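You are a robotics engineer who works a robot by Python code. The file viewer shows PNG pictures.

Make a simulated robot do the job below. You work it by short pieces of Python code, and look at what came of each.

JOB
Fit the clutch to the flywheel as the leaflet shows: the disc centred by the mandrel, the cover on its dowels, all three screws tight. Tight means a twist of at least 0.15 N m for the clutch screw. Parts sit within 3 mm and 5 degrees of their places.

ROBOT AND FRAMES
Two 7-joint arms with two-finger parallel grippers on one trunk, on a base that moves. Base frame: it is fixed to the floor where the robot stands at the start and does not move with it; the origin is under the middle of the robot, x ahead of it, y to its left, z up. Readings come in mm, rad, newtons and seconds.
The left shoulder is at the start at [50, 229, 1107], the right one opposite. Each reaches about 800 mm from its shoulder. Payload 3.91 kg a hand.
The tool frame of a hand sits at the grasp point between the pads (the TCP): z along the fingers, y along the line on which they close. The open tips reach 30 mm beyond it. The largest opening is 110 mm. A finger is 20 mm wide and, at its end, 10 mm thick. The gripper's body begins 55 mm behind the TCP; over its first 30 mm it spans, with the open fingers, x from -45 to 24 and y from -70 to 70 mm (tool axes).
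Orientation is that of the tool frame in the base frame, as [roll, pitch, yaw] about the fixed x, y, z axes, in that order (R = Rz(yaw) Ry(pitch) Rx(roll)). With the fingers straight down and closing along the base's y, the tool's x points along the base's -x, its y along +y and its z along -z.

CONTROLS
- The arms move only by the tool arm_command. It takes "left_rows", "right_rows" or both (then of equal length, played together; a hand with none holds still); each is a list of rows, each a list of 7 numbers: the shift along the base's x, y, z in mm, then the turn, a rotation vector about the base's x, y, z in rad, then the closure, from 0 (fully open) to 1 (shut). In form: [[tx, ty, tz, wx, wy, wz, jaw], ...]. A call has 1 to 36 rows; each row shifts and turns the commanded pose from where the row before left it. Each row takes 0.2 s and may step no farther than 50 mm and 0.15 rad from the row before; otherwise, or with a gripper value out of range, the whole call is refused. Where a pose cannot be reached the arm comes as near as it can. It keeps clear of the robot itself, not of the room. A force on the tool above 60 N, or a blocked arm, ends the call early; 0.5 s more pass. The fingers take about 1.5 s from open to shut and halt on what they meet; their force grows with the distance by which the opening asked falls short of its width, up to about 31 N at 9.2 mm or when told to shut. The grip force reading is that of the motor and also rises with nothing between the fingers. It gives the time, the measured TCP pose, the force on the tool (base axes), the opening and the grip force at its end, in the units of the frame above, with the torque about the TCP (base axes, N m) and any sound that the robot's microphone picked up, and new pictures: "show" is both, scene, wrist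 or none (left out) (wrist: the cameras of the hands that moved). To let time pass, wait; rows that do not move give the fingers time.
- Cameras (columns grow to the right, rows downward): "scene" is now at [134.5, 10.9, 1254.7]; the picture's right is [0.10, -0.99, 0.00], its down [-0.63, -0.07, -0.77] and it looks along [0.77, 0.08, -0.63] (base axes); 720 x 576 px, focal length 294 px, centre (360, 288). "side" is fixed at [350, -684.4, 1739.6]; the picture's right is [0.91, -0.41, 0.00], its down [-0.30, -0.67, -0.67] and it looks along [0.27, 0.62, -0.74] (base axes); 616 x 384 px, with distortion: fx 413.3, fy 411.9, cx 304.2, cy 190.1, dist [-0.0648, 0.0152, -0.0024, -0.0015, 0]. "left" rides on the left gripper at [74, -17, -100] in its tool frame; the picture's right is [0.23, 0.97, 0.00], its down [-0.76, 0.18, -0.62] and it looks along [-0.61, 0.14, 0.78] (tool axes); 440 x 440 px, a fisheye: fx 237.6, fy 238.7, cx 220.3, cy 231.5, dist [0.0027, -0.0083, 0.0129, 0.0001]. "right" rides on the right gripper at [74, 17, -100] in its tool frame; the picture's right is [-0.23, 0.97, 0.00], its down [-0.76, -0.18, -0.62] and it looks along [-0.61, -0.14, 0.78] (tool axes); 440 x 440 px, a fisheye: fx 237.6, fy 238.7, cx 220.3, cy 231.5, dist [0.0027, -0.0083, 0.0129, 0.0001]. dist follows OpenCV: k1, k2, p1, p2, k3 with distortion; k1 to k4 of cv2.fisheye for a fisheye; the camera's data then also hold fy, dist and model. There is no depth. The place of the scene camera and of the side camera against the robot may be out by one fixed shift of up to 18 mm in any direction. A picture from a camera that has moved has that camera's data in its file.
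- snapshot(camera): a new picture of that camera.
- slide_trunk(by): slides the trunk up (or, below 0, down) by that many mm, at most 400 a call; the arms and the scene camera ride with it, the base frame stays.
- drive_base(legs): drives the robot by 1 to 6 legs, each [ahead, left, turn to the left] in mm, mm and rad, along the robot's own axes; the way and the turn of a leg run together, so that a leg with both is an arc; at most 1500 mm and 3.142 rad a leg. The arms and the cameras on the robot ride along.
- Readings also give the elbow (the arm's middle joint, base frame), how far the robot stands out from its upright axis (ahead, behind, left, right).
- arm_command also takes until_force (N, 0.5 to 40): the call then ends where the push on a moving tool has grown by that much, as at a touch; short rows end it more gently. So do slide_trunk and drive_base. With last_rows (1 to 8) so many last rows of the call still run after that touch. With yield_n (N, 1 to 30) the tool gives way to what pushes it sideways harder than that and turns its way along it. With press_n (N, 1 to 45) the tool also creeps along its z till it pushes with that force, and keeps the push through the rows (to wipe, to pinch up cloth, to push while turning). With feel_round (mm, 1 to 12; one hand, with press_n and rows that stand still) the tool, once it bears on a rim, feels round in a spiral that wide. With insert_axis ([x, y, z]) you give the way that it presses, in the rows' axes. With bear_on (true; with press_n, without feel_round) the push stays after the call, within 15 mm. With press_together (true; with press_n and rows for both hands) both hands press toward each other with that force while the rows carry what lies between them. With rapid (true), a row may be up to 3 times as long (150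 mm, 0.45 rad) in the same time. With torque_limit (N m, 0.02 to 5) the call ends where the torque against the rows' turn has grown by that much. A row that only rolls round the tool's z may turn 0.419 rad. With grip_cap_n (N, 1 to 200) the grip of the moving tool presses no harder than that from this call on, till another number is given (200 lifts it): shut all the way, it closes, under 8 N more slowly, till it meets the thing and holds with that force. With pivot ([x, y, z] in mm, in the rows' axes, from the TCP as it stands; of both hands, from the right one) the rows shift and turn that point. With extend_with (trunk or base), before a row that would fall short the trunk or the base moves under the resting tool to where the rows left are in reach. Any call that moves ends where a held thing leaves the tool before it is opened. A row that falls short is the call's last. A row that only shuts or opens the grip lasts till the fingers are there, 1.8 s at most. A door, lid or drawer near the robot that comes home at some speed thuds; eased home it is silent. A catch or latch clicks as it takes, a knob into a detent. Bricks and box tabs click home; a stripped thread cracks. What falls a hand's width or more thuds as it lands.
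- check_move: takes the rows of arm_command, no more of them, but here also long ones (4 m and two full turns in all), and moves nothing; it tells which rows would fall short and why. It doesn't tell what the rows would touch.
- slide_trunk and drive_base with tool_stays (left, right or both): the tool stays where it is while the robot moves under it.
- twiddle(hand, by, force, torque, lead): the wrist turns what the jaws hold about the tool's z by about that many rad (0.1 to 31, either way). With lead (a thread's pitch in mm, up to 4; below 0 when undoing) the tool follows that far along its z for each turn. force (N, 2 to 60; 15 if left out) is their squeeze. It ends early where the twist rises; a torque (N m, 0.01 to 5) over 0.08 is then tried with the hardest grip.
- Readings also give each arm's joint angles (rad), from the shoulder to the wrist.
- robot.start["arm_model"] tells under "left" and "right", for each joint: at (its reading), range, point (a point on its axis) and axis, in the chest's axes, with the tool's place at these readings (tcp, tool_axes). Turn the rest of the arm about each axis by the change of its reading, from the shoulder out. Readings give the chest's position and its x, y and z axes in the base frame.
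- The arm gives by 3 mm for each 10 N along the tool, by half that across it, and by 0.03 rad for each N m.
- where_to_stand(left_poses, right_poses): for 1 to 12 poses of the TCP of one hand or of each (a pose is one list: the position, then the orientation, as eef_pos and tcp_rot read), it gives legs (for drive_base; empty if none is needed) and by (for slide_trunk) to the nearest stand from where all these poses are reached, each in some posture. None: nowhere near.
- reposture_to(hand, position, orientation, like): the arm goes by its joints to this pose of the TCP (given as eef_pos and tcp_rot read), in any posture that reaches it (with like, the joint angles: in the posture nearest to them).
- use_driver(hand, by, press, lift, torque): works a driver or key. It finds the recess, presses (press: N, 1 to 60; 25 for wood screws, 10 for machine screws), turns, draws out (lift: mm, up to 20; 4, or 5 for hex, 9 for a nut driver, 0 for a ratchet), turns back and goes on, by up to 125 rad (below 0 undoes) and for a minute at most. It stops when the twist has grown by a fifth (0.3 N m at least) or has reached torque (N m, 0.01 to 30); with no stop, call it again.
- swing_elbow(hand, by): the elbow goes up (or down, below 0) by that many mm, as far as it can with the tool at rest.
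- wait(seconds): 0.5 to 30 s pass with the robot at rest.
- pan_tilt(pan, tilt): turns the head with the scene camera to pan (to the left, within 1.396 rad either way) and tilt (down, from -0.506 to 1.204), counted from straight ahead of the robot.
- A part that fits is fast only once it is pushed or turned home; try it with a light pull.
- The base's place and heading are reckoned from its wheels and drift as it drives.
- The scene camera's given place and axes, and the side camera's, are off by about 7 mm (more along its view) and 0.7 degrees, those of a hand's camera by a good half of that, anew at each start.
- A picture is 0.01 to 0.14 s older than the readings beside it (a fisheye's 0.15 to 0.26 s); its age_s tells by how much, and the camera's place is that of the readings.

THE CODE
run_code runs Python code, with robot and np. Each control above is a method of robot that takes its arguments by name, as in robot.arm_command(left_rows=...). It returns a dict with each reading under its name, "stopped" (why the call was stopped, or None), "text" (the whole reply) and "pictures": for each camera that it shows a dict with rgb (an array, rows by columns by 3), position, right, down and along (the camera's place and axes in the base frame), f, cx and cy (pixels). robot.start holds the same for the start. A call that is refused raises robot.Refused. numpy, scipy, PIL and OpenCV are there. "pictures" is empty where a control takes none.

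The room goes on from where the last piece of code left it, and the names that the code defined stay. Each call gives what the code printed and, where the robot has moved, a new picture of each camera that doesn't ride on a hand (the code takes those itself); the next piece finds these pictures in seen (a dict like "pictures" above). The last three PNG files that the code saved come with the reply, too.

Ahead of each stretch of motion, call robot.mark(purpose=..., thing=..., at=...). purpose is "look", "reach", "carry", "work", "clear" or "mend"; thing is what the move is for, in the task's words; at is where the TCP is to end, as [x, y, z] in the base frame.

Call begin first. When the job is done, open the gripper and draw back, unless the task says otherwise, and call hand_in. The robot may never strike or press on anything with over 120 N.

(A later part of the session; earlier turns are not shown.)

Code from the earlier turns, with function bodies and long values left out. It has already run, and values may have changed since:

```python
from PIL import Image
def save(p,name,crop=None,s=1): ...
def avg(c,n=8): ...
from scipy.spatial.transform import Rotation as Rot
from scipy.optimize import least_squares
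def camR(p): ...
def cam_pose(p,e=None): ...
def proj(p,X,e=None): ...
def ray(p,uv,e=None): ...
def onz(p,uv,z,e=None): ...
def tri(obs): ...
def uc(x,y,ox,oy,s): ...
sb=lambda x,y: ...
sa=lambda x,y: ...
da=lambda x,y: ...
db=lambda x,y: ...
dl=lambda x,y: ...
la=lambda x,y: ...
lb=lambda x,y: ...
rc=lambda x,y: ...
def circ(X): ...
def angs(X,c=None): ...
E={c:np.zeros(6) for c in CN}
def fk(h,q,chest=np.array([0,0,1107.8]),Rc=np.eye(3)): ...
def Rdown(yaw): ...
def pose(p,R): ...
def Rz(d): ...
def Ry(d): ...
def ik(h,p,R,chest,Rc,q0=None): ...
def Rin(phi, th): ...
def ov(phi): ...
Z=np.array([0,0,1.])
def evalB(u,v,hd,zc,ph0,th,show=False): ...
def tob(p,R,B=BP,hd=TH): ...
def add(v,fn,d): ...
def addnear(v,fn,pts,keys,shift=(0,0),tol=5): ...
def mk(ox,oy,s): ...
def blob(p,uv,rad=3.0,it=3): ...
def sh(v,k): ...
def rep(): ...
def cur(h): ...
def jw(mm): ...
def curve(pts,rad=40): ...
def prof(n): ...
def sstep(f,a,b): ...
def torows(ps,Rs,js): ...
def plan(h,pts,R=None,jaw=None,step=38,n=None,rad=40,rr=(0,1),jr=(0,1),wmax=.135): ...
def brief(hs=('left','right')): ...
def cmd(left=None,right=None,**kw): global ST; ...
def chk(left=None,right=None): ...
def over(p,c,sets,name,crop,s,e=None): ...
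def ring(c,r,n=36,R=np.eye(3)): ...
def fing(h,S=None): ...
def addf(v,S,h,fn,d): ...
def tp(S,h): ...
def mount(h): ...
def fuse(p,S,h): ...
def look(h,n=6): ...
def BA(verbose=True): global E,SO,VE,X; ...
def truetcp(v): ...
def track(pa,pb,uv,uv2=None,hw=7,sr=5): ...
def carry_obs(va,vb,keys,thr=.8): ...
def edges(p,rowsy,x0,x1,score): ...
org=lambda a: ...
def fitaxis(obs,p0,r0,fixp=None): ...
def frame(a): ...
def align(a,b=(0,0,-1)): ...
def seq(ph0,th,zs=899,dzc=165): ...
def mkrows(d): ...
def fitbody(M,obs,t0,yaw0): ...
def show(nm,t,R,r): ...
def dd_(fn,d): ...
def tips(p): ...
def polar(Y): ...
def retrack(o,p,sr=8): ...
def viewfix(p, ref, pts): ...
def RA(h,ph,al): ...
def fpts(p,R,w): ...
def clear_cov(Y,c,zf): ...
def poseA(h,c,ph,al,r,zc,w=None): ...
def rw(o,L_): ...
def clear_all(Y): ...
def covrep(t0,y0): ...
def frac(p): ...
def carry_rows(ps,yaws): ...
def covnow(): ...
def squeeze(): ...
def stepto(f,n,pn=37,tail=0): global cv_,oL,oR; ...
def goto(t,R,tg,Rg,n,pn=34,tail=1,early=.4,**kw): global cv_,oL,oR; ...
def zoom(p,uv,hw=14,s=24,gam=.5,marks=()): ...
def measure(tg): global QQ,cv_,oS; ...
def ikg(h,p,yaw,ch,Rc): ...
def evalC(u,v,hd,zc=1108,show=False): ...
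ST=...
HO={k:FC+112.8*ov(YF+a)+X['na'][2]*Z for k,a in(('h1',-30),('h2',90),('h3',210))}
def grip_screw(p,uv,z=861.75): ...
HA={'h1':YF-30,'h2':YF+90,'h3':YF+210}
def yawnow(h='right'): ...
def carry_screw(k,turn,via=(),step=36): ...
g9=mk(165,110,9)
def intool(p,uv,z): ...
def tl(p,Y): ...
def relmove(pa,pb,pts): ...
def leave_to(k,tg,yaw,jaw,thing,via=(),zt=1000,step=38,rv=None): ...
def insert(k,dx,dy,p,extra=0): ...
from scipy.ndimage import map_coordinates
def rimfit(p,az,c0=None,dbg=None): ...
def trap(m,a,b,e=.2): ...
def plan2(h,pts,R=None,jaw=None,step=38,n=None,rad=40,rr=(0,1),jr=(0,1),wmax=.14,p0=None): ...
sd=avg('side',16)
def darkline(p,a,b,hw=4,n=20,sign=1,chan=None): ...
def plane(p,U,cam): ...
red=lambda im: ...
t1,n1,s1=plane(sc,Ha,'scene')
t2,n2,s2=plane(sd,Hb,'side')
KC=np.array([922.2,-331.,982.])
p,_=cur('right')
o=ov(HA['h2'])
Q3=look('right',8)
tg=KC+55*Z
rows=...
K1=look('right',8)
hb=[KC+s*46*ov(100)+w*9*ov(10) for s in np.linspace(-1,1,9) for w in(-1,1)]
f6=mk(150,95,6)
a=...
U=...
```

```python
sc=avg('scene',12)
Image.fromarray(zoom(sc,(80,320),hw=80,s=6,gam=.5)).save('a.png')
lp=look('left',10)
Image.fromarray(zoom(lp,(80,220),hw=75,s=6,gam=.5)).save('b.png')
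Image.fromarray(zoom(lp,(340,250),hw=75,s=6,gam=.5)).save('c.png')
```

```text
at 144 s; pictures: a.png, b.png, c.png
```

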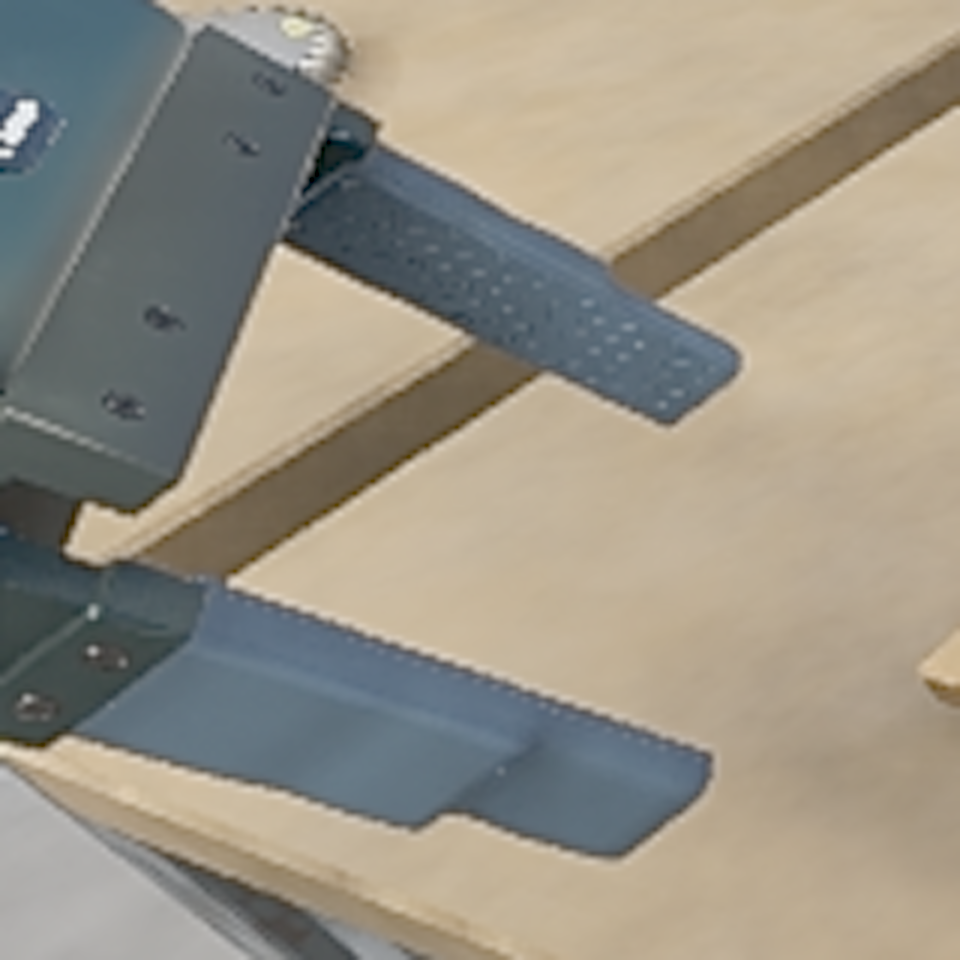

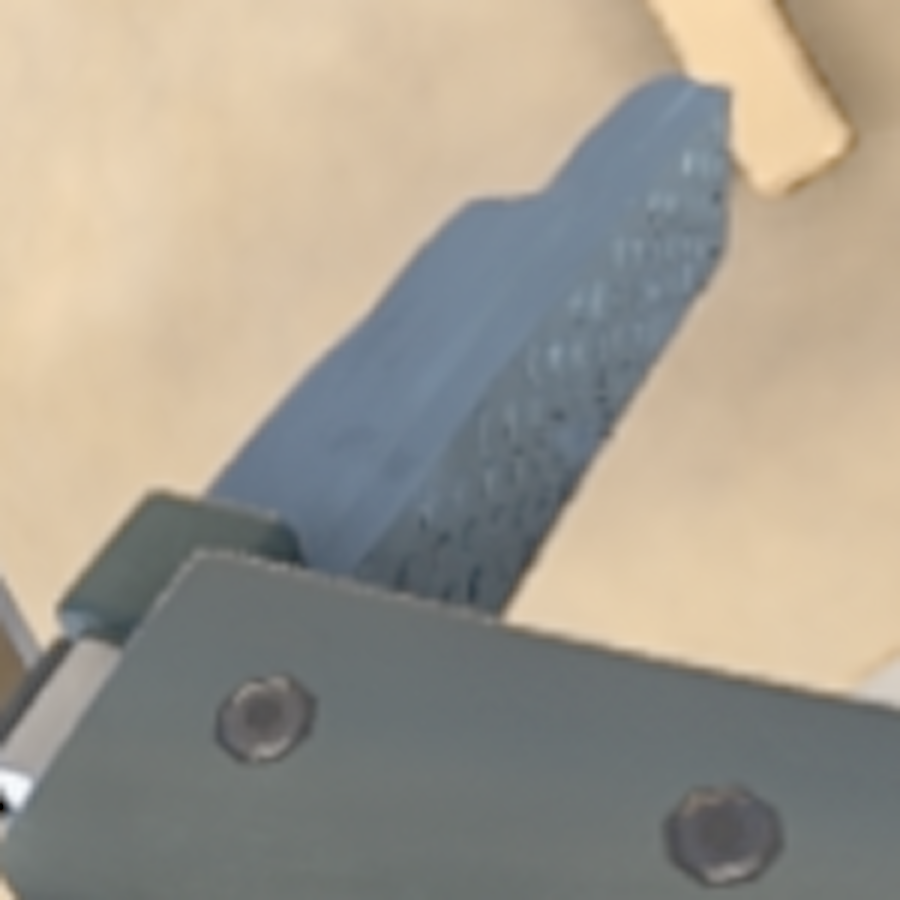

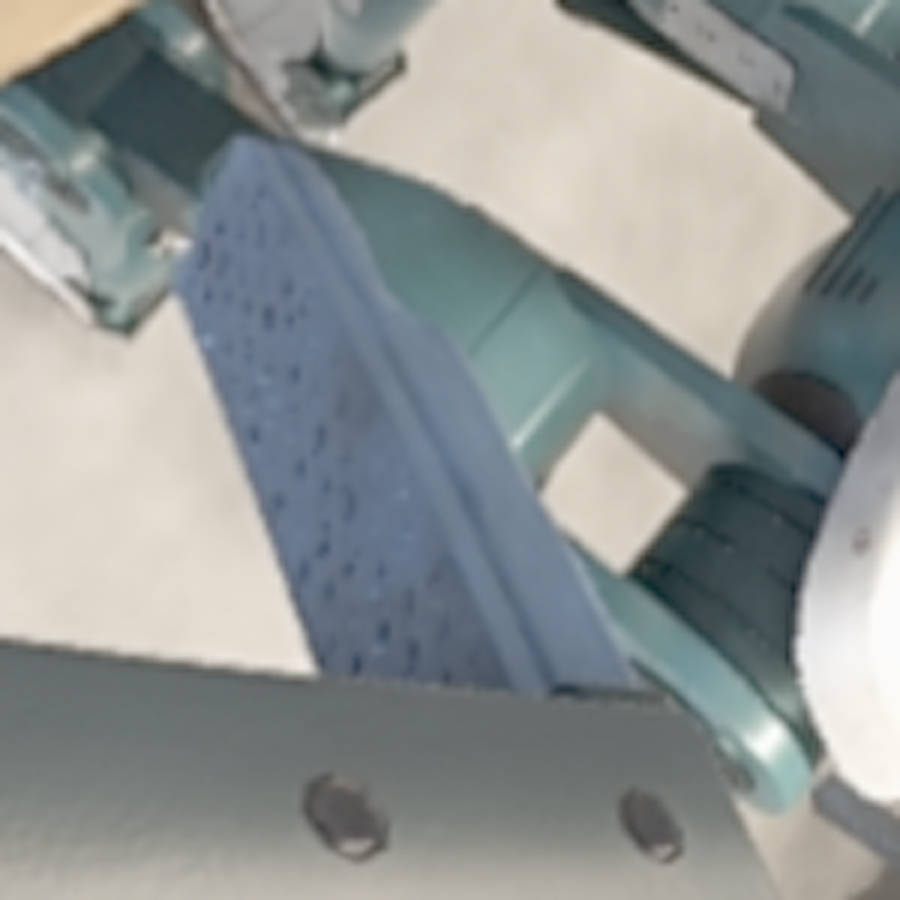

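```python
KC=np.array([924.0,-330.4,982.]); p,R0=cur('right'); print(K1['tcp'],Rot.from_matrix(K1['R']).as_euler('xyz'))
tg=p+(KC-18*Z-K1['tcp'])
rv=Rot.from_matrix(Rdown(99.8)@K1['R'].T).as_rotvec(); print(rv*1000)
rows=plan('right',[tg],rv,jw(30),step=20)
robot.mark(purpose='reach',thing='hex key',at=list(map(float,tg)))
cmd(right=rows)
K2=look('right',10)
def hbar(c,yaw=99.8): return np.array([c+s*42*ov(yaw)+w*4*ov(yaw+90)+8*Z for s in np.linspace(-1,1,9) for w in(-1,1)])
over(K2,'right',[hbar(KC),ring(np.r_[KC[:2],898],12,24),ring(np.r_[KC[:2],843],30,36)],'a.png',(130,90,330,320),4.5)
print(K2['tcp'],Rot.from_matrix(K2['R']).as_euler('xyz')*1000)
```

```text
[ 922.59 -331.   1034.69] [-3.14  0.   -1.4 ]
[-5.87  4.73 -1.64]
t 145.1 stopped: None chest [249.3, -139.3, 1106.8]
right [923.3, -330.8, 965.5] [-3.14, -0.003, -1.399] F [-0.4, 0.8, -0.7] M [0.0, 0.02, -0.02] w 29.2 g 0.0 q [1.679, 0.923, -1.59, 1.101, -1.546, 1.658, 1.963]
  > right joints allow a turn about the tool's z of: [1.047, -4.887]
[ 923.05 -329.9   965.88] [-3140.21    -3.42 -1397.63]
at 145 s; pictures: scene, side, a.png
```

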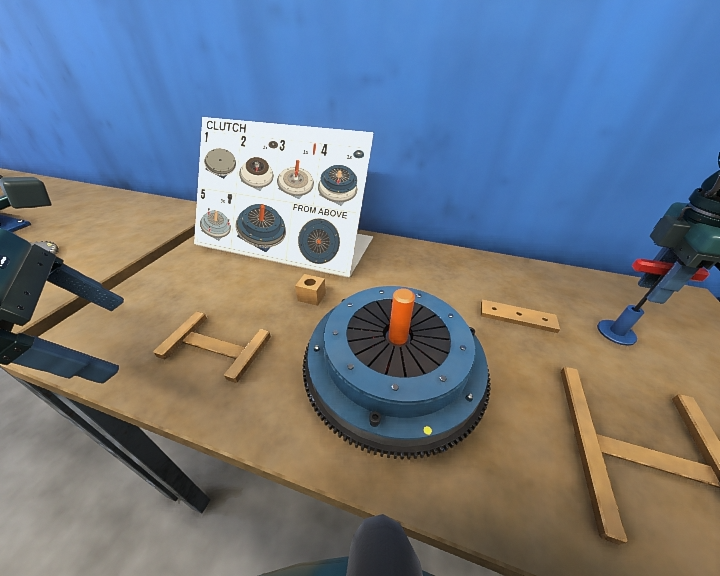

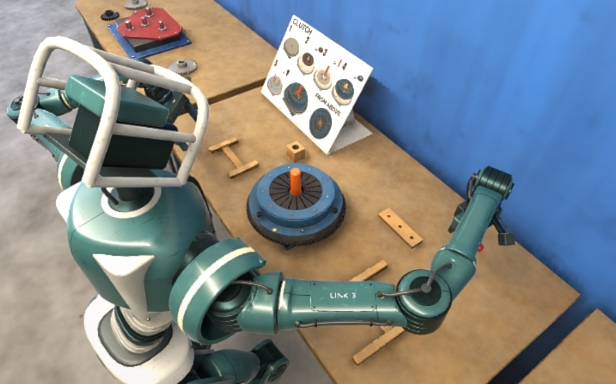

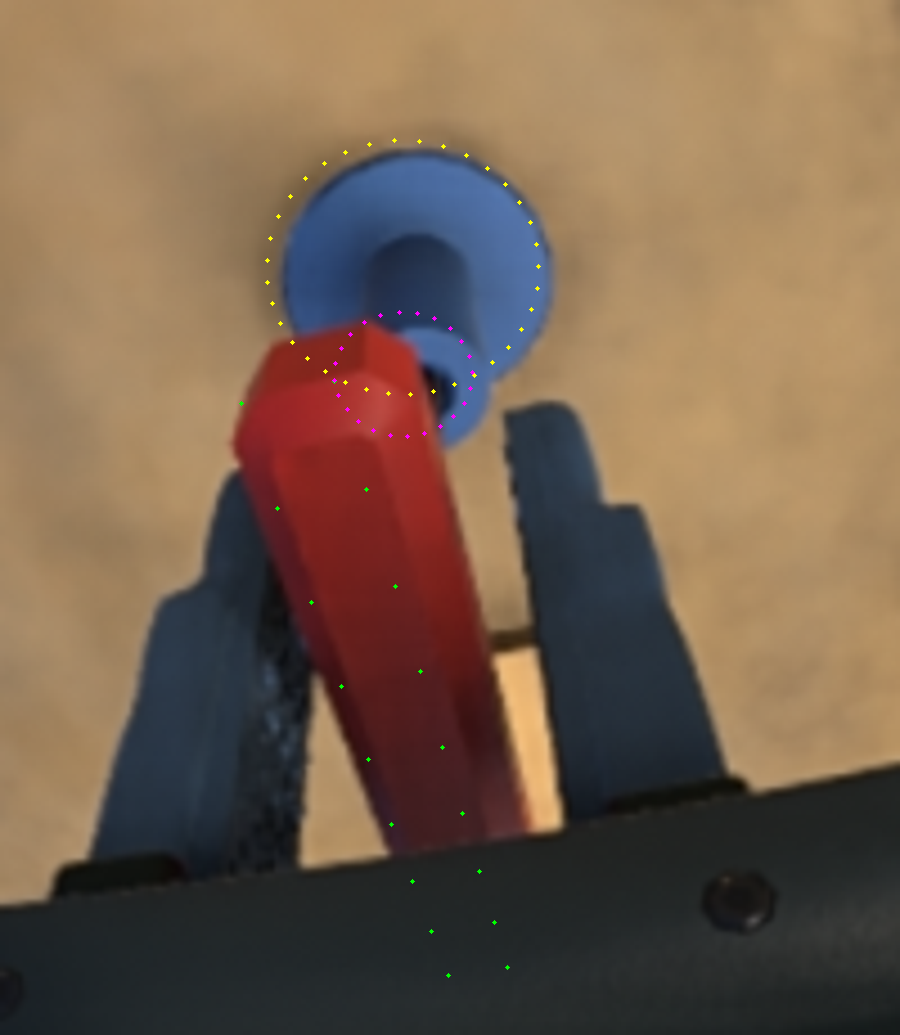

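```python
f45=mk(130,90,4.5)
def blue_circle(p,c,r,azs,w=5):
    im=p['rgb'].astype(float); g=im[...,0]; U=[]
    for a in azs:
        rr=np.linspace(r-w,r+w,41); uv=proj(p,c+rr[:,None]*ov(a),E['right']); v=map_coordinates(g,[uv[:,1]-.5,uv[:,0]-.5],order=1)
        s=np.clip((v-v.min())/(v[-4:].mean()-v.min()),0,1); j=np.where(s<.5)[0].max(); 
        if j>=40: continue
        U.append(proj(p,c+np.interp(.5,s[j:j+2],rr[j:j+2])*ov(a),E['right'])[0])
    return np.array(U)
res={}
for nm,pp,c,e1,e2 in(('K1',K1,np.array([924,-330.6,842]),f6(287,232),f6(358,212)),('K2',K2,np.array([920.7,-328.5,842]),f45(272,459),f45(372,433))):
    U=blue_circle(pp,c,30.3,np.arange(165,335,8)); t,d=ray(pp,U,E['right'])
    def f(x): Y=t+d*((x[2]-t[2])/d[:,2])[:,None]; return np.linalg.norm(Y[:,:2]-x[:2],axis=1)-30
    s=least_squares(f,c); print(nm,'base r30',s.x,np.std(s.fun),pp['R'].T@(s.x-pp['tcp']))
    Y=onz(pp,U,842,E['right']); s=least_squares(lambda x:np.linalg.norm(Y[:,:2]-x[:2],axis=1)-x[2],[922,-331,30]); print('  z842',s.x,pp['R'].T@(np.r_[s.x[:2],842]-pp['tcp']))
    for z in(988,990):
        a,b=onz(pp,[e1,e2],z,E['right']); m=(a+b)/2+42*ov(99.8); print('  ',z,m,np.linalg.norm(a-b),pp['R'].T@(m-pp['tcp']))
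for uv in((236,445),(390,855),(435,420),(528,830)): print(intool(K2,f45(*uv),-16-(3.5 if uv[0]<400 else -3.5)))
print(intool(K2,f45(504,412),30),intool(K2,f45(564,820),-25))
```

```text
K1 base r30 [ 924.   -331.32  839.18] 0.1684253760842549 [  1.53  -0.23 195.51]
  z842 [ 923.95 -332.08   29.71] [  2.26  -0.06 192.68]
   988 [ 924.21 -329.68  988.  ] 7.849302290544242 [-0.79 -1.56 46.7 ]
   990 [ 924.04 -330.22  990.  ] 7.7440837465308405 [-0.3  -1.31 44.7 ]
K2 base r30 [ 920.85 -328.93  844.43] 0.17940420262600493 [ -1.75   2.17 121.44]
  z842 [ 920.86 -328.07   30.32] [ -2.6    2.02 123.86]
   988 [ 921.94 -324.16  988.  ] 9.064730001100987 [ -5.77   0.07 -22.14]
   990 [ 921.71 -325.23  990.  ] 8.841217355181398 [ -4.75   0.48 -24.14]
[ 36.95  -7.73 -19.5 ]
[-20.32  -7.76 -19.5 ]
[ 31.53   9.39 -12.5 ]
[-28.03   8.67 -12.5 ]
[ 8.98 15.47 30.  ] [-12.82  13.96 -25.  ]
at 145 s; pictures: none, as the robot has not moved
```

```python
d=K2['R']@[-2.3,1.0,0]; p,_=cur('right')
robot.mark(purpose='reach',thing='hex key',at=list(map(float,p+d)))
cmd(right=[[float(d[0]),float(d[1]),0,0,0,0,jw(24)],[0,0,0,0,0,0,1]],grip_cap_n=200)
K3=look('right',10); KG=cur('right'); KQ=list(ST['right_joints']) if 'right_joints' in ST else None
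over(K3,'right',[tl(K3,[[0,0,z] for z in range(0,130,10)])],'a.png',(130,90,330,320),4.5)
print(K3['tcp'],Rot.from_matrix(K3['R']).as_euler('xyz')*1000); print(list(ST.keys()))
```

```text
t 145.8 stopped: None chest [249.3, -139.3, 1106.8]
right [921.7, -328.3, 966.0] [-3.138, -0.003, -1.399] F [0.0, 0.1, 0.1] M [0.0, -0.04, 0.01] w 15.3 g 31.0 q [1.677, 0.923, -1.59, 1.11, -1.546, 1.658, 1.974]
  > right joints allow a turn about the tool's z of: [1.047, -4.887]
[ 921.95 -328.21  966.13] [-3138.1     -2.68 -1398.1 ]
['stopped', 'text', 'time', 'left_eef_pos', 'left_tcp_rot', 'left_force', 'left_wrist_torque', 'left_width', 'left_gripper_force', 'left_joint angles', 'left_elbow', 'right_eef_pos', 'right_tcp_rot', 'right_force', 'right_wrist_torque', 'right_width', 'right_gripper_force', 'right_joint angles', 'right_elbow', "right joints allow a turn about the tool's z of", 'trunk travel left (down, up)', 'robot x, y, heading', 'stands out', 'chest position', 'chest axes', 'head pan, tilt', 'pictures']
at 146 s; pictures: scene, side, a.png
```

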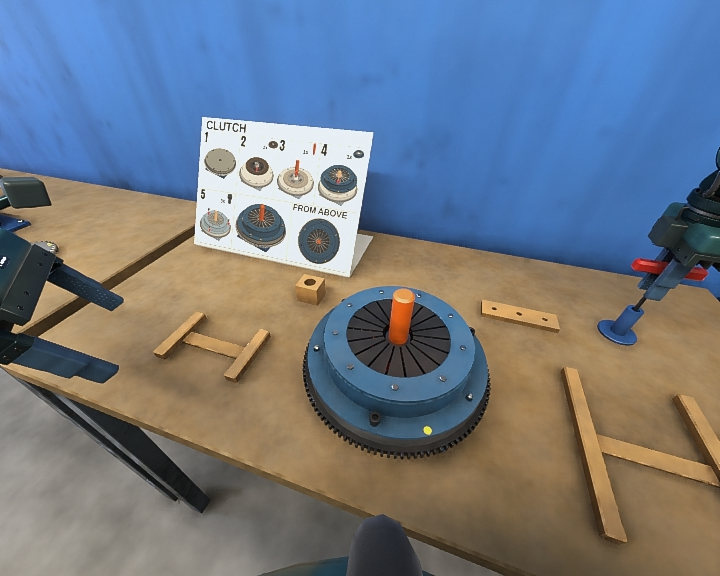

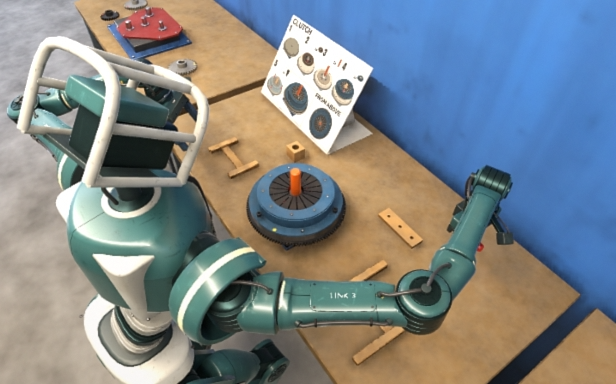

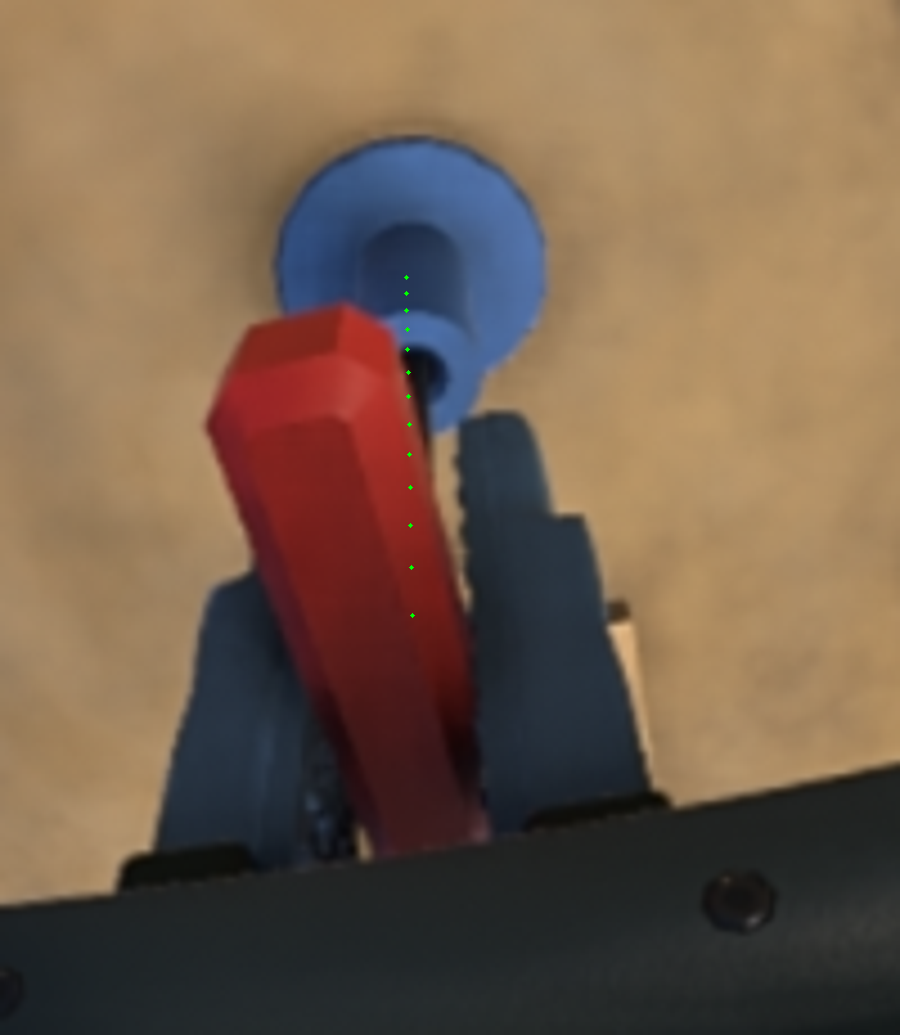

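```python
KQ=list(ST['right_joint angles'])
p,R0=cur('right'); k='h2'; o=ov(HA[k]); tg=np.r_[(HO[k]+1*o)[:2],1055]
pre=[[0,0,z,0,0,0,1] for z in(2,5,8,11,14,16)]
rest=plan2('right',[np.r_[p[:2],1080],np.r_[(tg+10*o)[:2],1082],tg],np.array([0,0,np.radians(172)]),step=36,rad=35,rr=(.05,.97),p0=p+56*Z,wmax=.145)
# one flowing speed profile
c,Ln=curve([p,np.r_[p[:2],1080],np.r_[(tg+10*o)[:2],1082],tg],35)
m=34; fs=prof(m); gs=np.r_[0,trap(m,.22,.98)]
rows=torows([c(f) for f in fs],[Rz(0)@Rot.from_rotvec([0,0,np.radians(172)*g]).as_matrix()@R0 for g in gs],[1]*(m+1))
a=np.array(rows); print(len(rows),np.abs(a[:,5]).max()); print(np.c_[p+np.cumsum(a[:,:3],0),np.degrees(np.cumsum(a[:,5]))].round(1)[::2])
if 'every row' in chk(right=rows):
    robot.mark(purpose='carry',thing='hex key',at=list(map(float,tg)))
    cmd(right=rows)
K4=look('right',12)
over(K4,'right',[tl(K4,[[0,0,z] for z in range(0,130,10)]),ring(np.r_[HO[k][:2],919.7],6.5,18)],'a.png',(170,100,270,200),10)
print(K4['tcp'],Rot.from_matrix(K4['R']).as_euler('xyz')*1000)
```

```text
34 0.1452189586605193
[[ 921.7 -328.3  967.4    0. ]
 [ 921.7 -328.3  978.6    0. ]
 [ 921.7 -328.3  999.4    0. ]
 [ 921.7 -328.3 1027.     0. ]
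 [ 920.7 -327.2 1057.6    1.9]
 [ 907.1 -311.9 1078.6   10. ]
 [ 886.5 -288.9 1080.3   24.5]
 [ 865.9 -265.8 1080.5   41.1]
 [ 845.3 -242.7 1080.7   57.8]
 [ 824.6 -219.5 1081.    74.4]
 [ 804.  -196.4 1081.2   91.1]
 [ 783.4 -173.3 1081.4  107.7]
 [ 762.7 -150.2 1081.6  124.3]
 [ 742.3 -127.3 1081.8  141. ]
 [ 724.  -106.8 1079.2  157. ]
 [ 713.9  -95.2 1066.8  167.7]
 [ 711.4  -92.3 1056.3  171.9]]
check: every row is in reach
t 152.9 stopped: None chest [251.4, -139.2, 1106.9]
right [711.9, -91.1, 1053.3] [3.138, -0.009, 1.604] F [0.2, -0.2, -0.3] M [-0.02, -0.01, 0.01] w 15.3 g 31.3 q [1.827, 0.607, -1.473, 1.721, -1.323, 1.772, -0.066]
  > right joints allow a turn about the tool's z of: [3.142, -2.967]
[ 711.71  -90.8  1053.84] [3138.63   -6.89 1604.22]
at 153 s; pictures: scene, side, a.png
```

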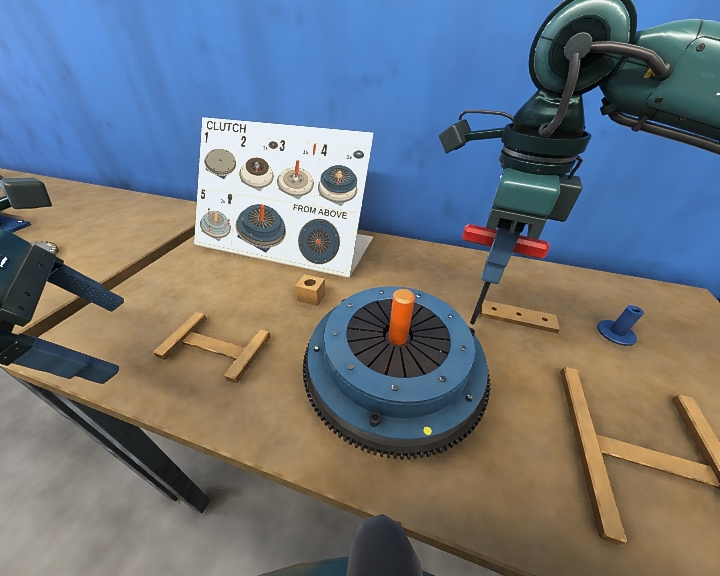

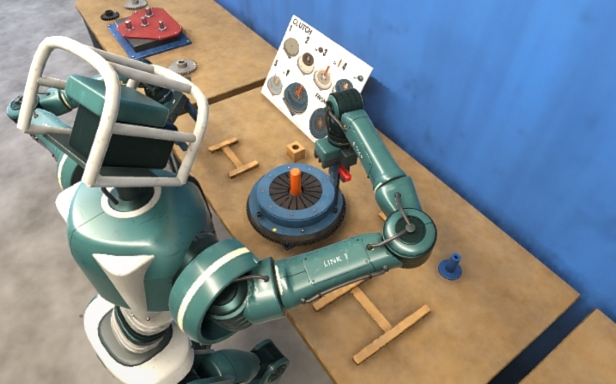

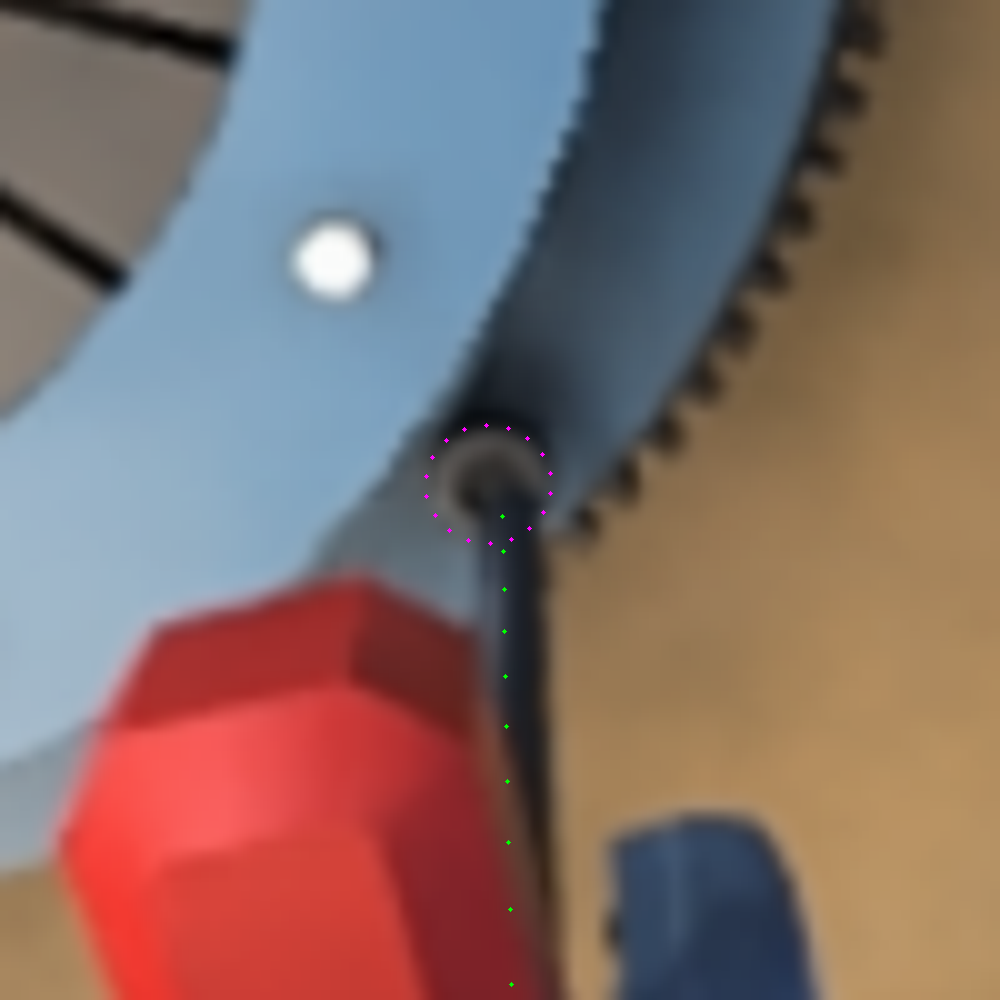

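```python
def views(k,pp=None,zh=919.7,zt=120):
    global sc,sd,FA,FB,FH
    pp=look('right',16) if pp is None else pp
    sc=avg('scene',16); sd=avg('side',16); H=np.r_[HO[k][:2],zh]; T=tl(pp,[0,0,zt])[0]; ims=[]; fs=[]
    for q,cam,hw,s in((pp,'right',16,20),(sc,'scene',16,20),(sd,'side',16,20)):
        uv=proj(q,H+5*Z,E[cam])[0] if cam!='right' else np.array([220.,150.]); 
        ims.append(zoom(q,uv,hw=hw,s=s,gam=.55,marks=[proj(q,H,E[cam]),proj(q,T,E[cam])])); fs.append((int(uv[0])-hw,int(uv[1])-hw))
    FH=mk(*fs[0],20); FA=mk(fs[1][0]-32,fs[1][1],20); FB=mk(fs[2][0]-64,fs[2][1],20)
    Image.fromarray(np.hstack(ims)).save('a.png'); return pp
K4=views('h2')
```

```text
at 153 s; pictures: a.png
```

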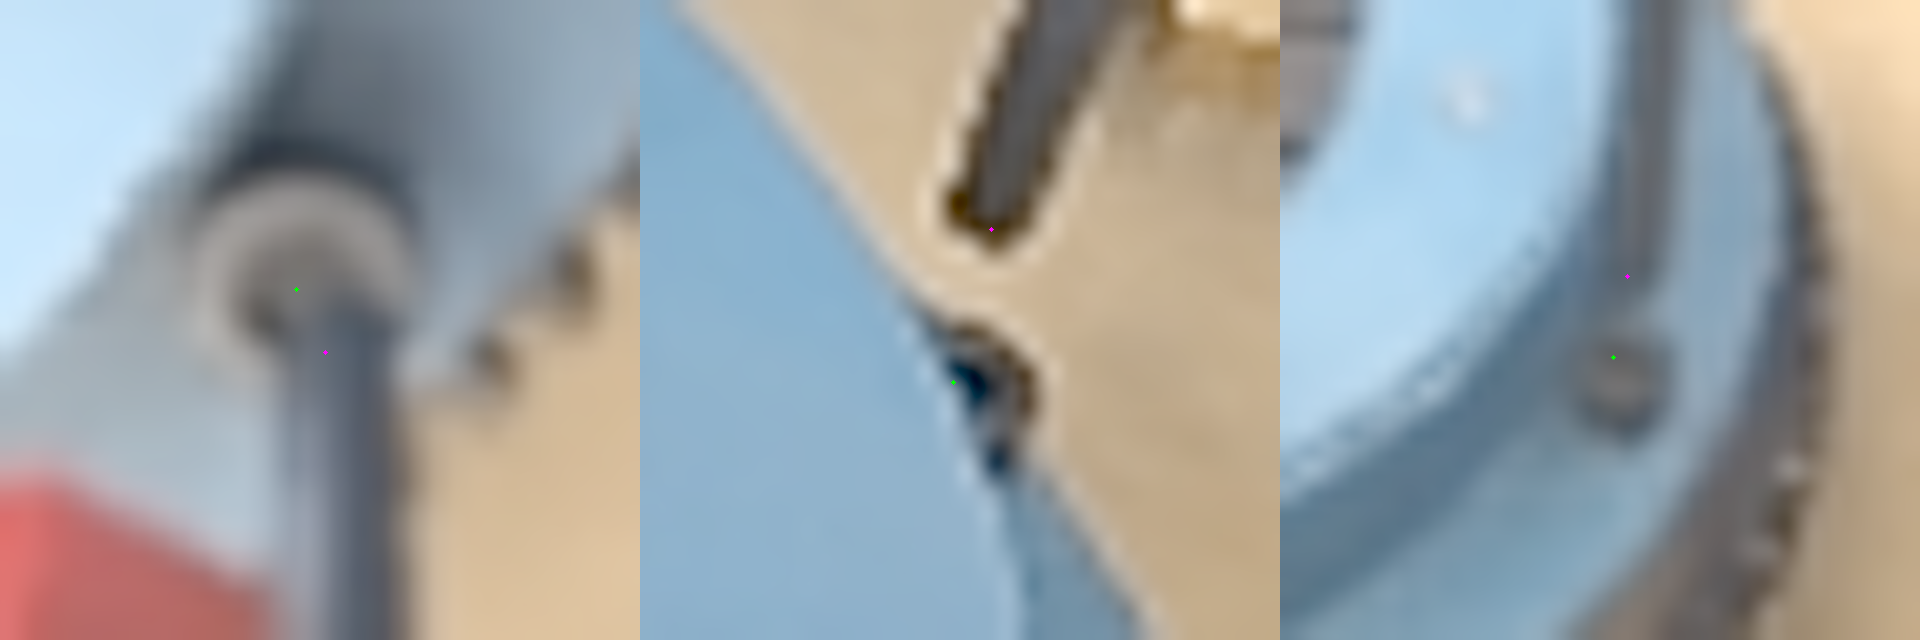

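```python
T,r=tri([(K4,FH(335,352),E['right']),(sc,FA(988,218),E['scene'])]); H,r2=tri([(K4,FH(301,288),E['right']),(sc,FA(962,382),E['scene'])])
print(T,r,H,r2,H-T, K4['R'].T@(T-K4['tcp']),K4['R'].T@(H-K4['tcp']))
T3,r=tri([(K4,FH(335,352),E['right']),(sc,FA(988,218),E['scene']),(sd,FB(1638,280),E['side'])]); H3,r2=tri([(K4,FH(301,288),E['right']),(sc,FA(962,382),E['scene']),(sd,FB(1622,372),E['side'])])
print(T3,r,H3,r2,H3-T3)
```

```text
[712.49 -89.64 934.47] [0.18 0.18] [710.7  -91.38 919.62] [0.3 0.3] [ -1.79  -1.74 -14.85] [  0.3    0.46 119.38] [ -1.47  -1.43 134.21]
[712.99 -90.09 933.5 ] [0.52 0.67 0.68] [711.08 -91.89 918.41] [0.66 0.76 0.74] [ -1.91  -1.8  -15.09]
at 153 s; pictures: none, as the robot has not moved
```

```python
TIP=np.array([.3,.46,119.4])
def drive(k,d,by=34,press=9,torque=.32):
    global ST
    p,_=cur('right'); d=np.array(d,float)
    if np.linalg.norm(d)>.5:
        robot.mark(purpose='carry',thing='hex key',at=list(map(float,p+d)))
        cmd(right=[[*map(float,d*a),0,0,0,1] for a in(.4,.4,.2)])
    robot.mark(purpose='work',thing='clutch screw',at=list(map(float,p+d-13*Z)))
    ST=robot.use_driver(hand='right',by=by,press=press,lift=5,torque=torque); print(ST['text'])
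drive('h2',[-1.8,-1.75,-9])
K5=views('h2')
```

```text
t 153.8 stopped: None chest [251.4, -139.2, 1106.9]
right [709.6, -92.1, 1044.5] [3.14, -0.007, 1.603] F [-0.4, -0.3, -1.2] M [-0.01, 0.01, 0.0] w 15.3 g 30.6 q [1.812, 0.618, -1.478, 1.744, -1.335, 1.756, -0.058]
  > right joints allow a turn about the tool's z of: [3.142, -2.967]
time: 228.6
left_eef_pos: [430.3, 283.8, 1000.8]
left_tcp_rot: [-3.136, -0.478, -0.566]
left_force: [-0.3, 0.4, -0.7]
left_wrist_torque: [0.0, 0.0, 0.02]
left_width: 109.9
left_gripper_force: 0.2
left_joint angles: [1.684, 1.738, -1.431, 2.302, -1.246, 1.323, -0.379]
left_elbow: [63.5, 364.8, 1106.6]
right_eef_pos: [711.3, -91.4, 1041.0]
right_tcp_rot: [-3.134, 0.001, -0.955]
right_force: [-0.2, 0.1, -0.4]
right_wrist_torque: [0.0, 0.0, -0.01]
right_width: 15.3
right_gripper_force: 31.3
right_joint angles: [1.838, 0.618, -1.524, 1.745, -1.325, 1.723, 2.492]
right_elbow: [680.9, -384.3, 1181.3]
trunk travel left (down, up): [-328.0, 175.0]
robot x, y, heading: [252.6, -138.5, 0.386]
stands out: [503.0, 295.0, 600.0, 453.0]
chest position: [251.3, -138.5, 1109.1]
chest axes: [[0.926, 0.3776, 0.0], [-0.3776, 0.926, 0.0001], [0.0, -0.0001, 1.0]]
head pan, tilt: [0.103, 0.684]
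turned: 1.239
at 229 s; pictures: scene, side, a.png
```

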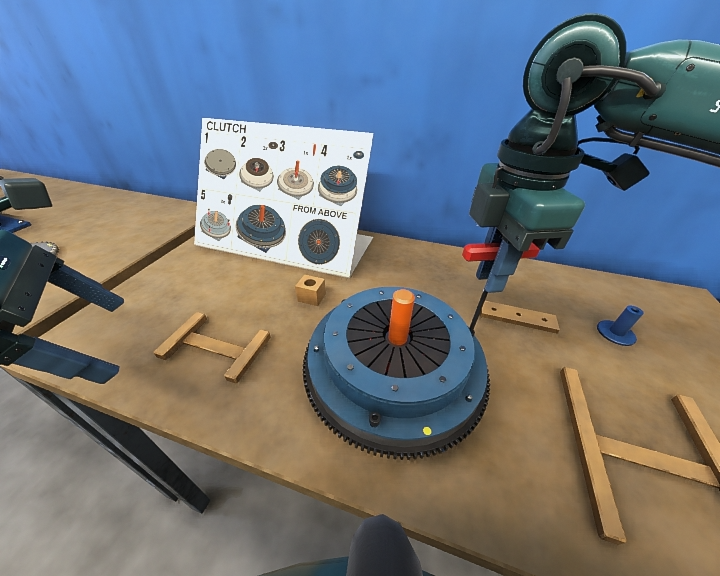

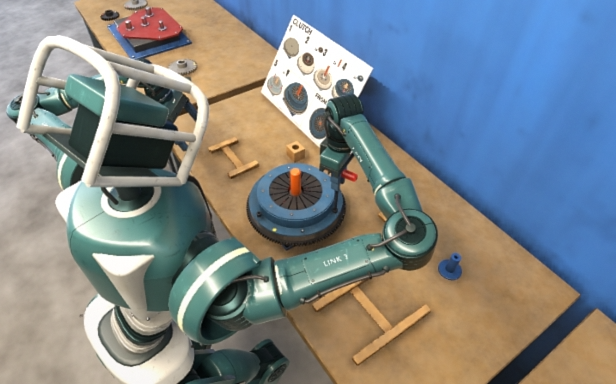

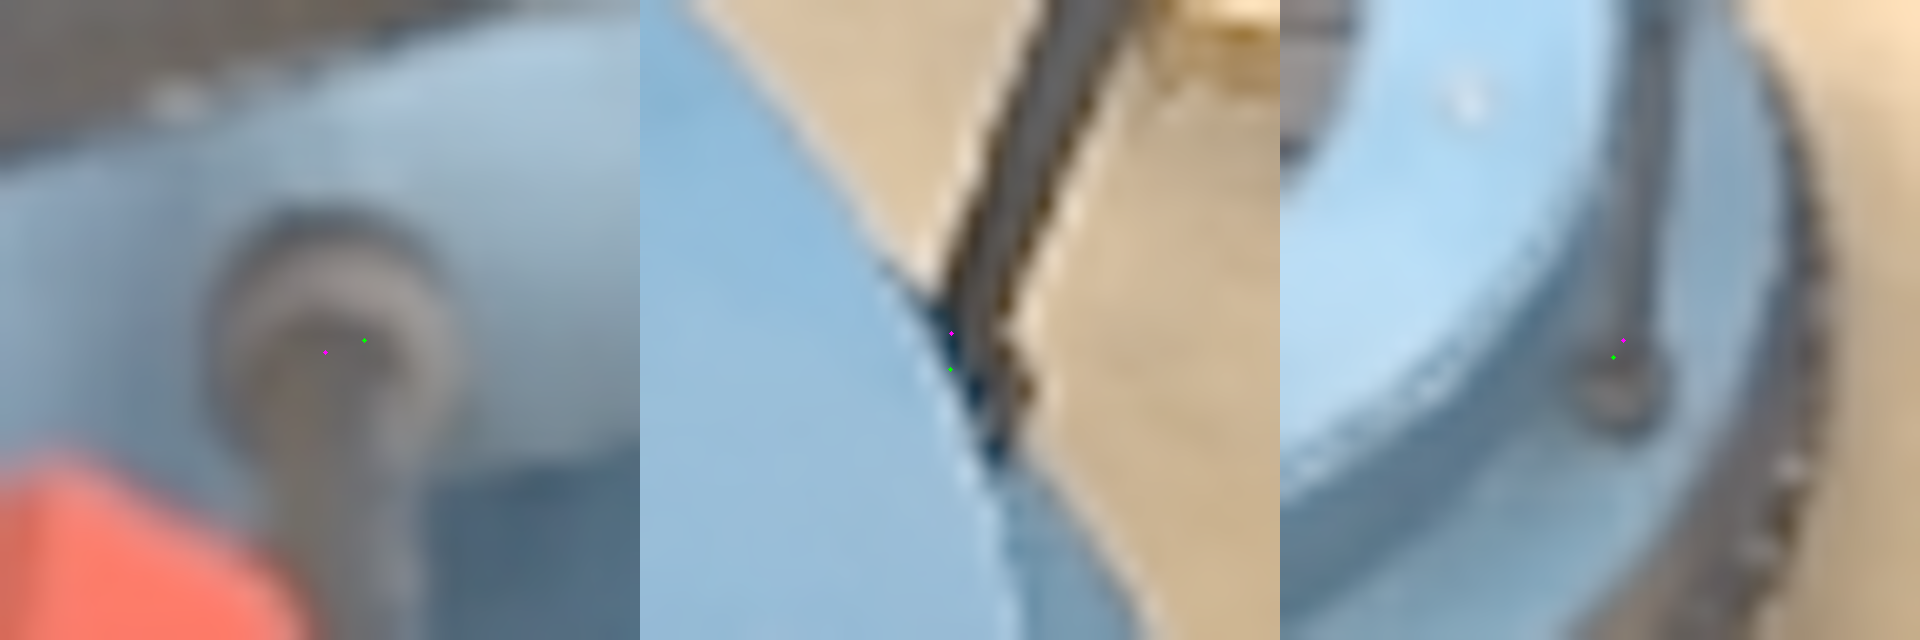

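```python
print(ST['stopped'])
def rollrows(ang,wmax=.41,ramp=(.35,.7),dz=0):
    zt=cur('right')[1][:,2]; n=max(0,int(np.ceil(abs(ang)/wmax-2*sum(ramp)))); w=np.r_[ramp,np.ones(n),ramp[::-1]]; w=w/w.sum()
    return [[0,0,float(dz*x),*map(float,zt*ang*x),1] for x in w]
rows=rollrows(-np.radians(300)); print(len(rows))
if 'every row' in chk(right=rows):
    robot.mark(purpose='work',thing='clutch screw',at=list(map(float,cur('right')[0])))
    cmd(right=rows)
K6=views('h2'); print(K6['tcp'],Rot.from_matrix(K6['R']).as_euler('xyz')*1000)
```

```text
None
15
check: every row is in reach
t 232.2 stopped: None chest [251.3, -138.5, 1109.1]
right [711.8, -91.8, 1041.0] [-3.138, 0.004, -2.0] F [-0.3, 0.1, -0.7] M [0.04, 0.0, -0.04] w 15.3 g 31.0 q [1.74, 0.609, -1.398, 1.742, -1.388, 1.808, -2.728]
  > right joints allow a turn about the tool's z of: [6.109, -0.175]
[ 711.6   -91.62 1041.41] [-3138.16     4.23 -2000.3 ]
at 232 s; pictures: scene, side, a.png
```

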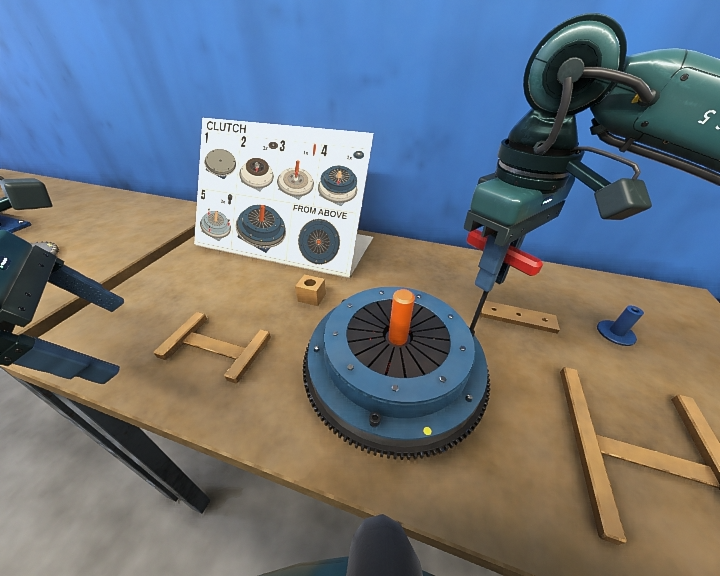

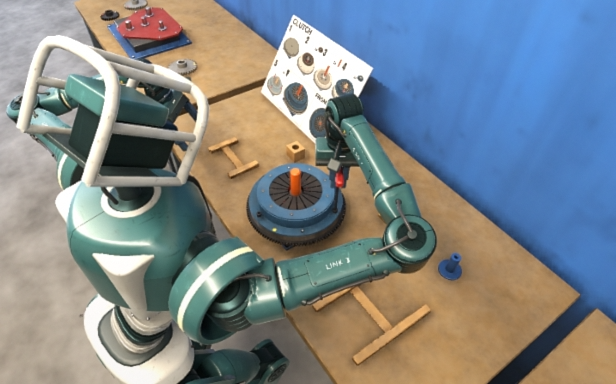

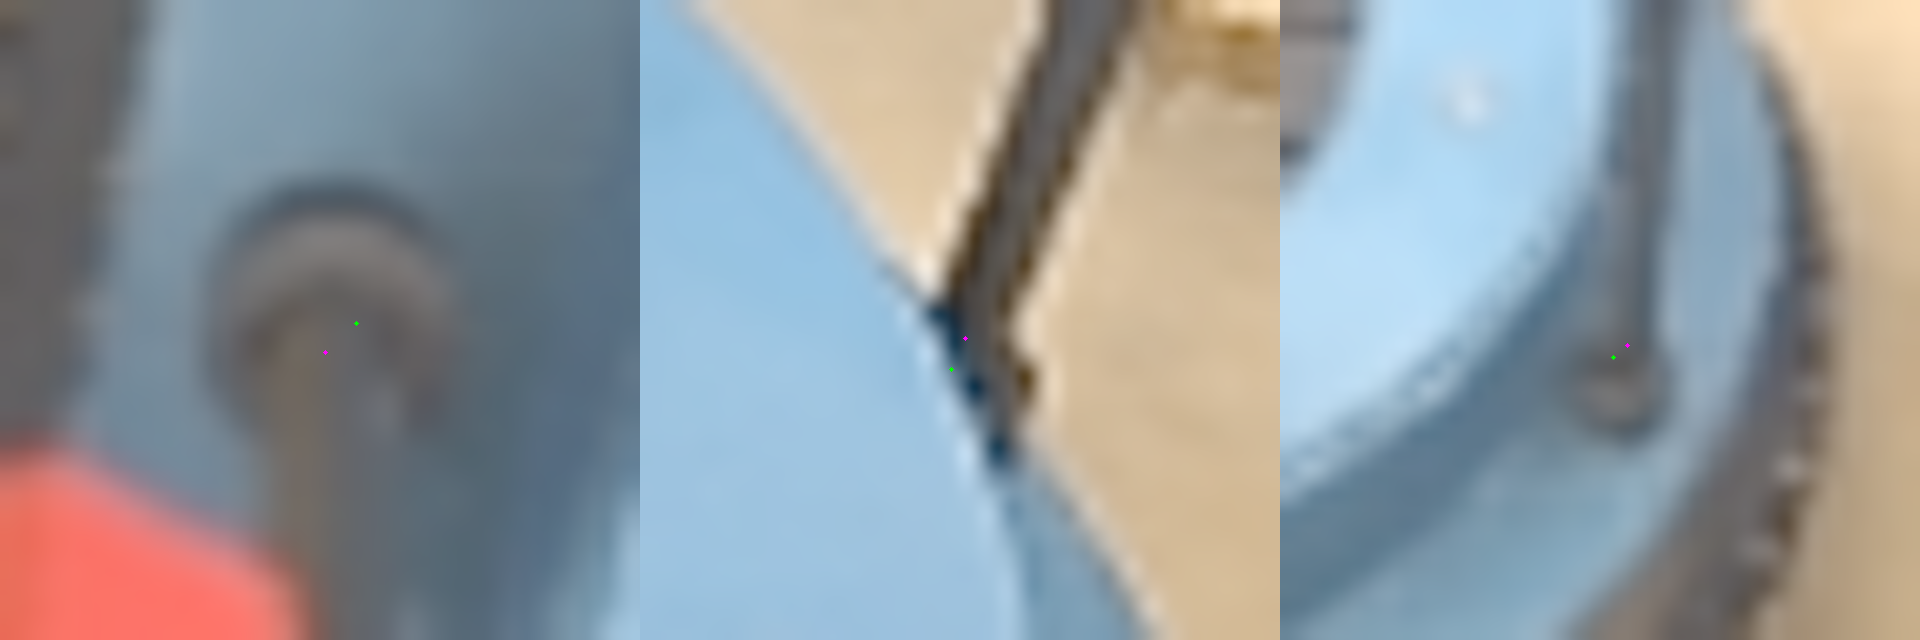

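```python
def rel(): return np.array(ST['right_eef_pos'])-np.array(ST['chest position'])
def handle_z(s,xy):
    im=s['rgb'].astype(float); m=np.clip((im[...,0]-2*im[...,1]+10)/30,0,1)*(im[...,0]>70)*(im[...,2]>.5*im[...,1]); 
    return m
r0=rel(); p,_=cur('right'); sc6=sc
robot.mark(purpose='work',thing='clutch screw',at=list(map(float,p-6*Z)))
cmd(right=[[0,0,-1.2,0,0,0,1]]*8,until_force=5); print(rel()-r0)
K7=views('h2'); print(K7['tcp'])
Image.fromarray(np.hstack([zoom(s_,(488,300),hw=45,s=10,gam=.7) for s_ in(sc6,sc)])).save('b.png')
```

```text
t 234.3 stopped: stopped in row 8 (right hand): the force on the tool changed by as much as was asked; the commanded pose now lies on the row's line, as far along as the tool got chest [251.2, -138.4, 1109.0]
right [710.8, -91.6, 1035.9] [-3.138, 0.01, -2.001] F [0.7, 0.3, -0.3] M [0.01, -0.04, -0.03] w 15.3 g 31.3 q [1.73, 0.614, -1.4, 1.756, -1.398, 1.796, -2.721]
  > right joints allow a turn about the tool's z of: [5.76, -0.175]
  > stopped in row 8 (right hand): the force on the tool changed by as much as was asked; the commanded pose now lies on the row's line, as far along as the tool got
[-0.9  0.1 -5. ]
[ 710.86  -91.16 1036.15]
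at 234 s; pictures: scene, side, a.png, b.png
```

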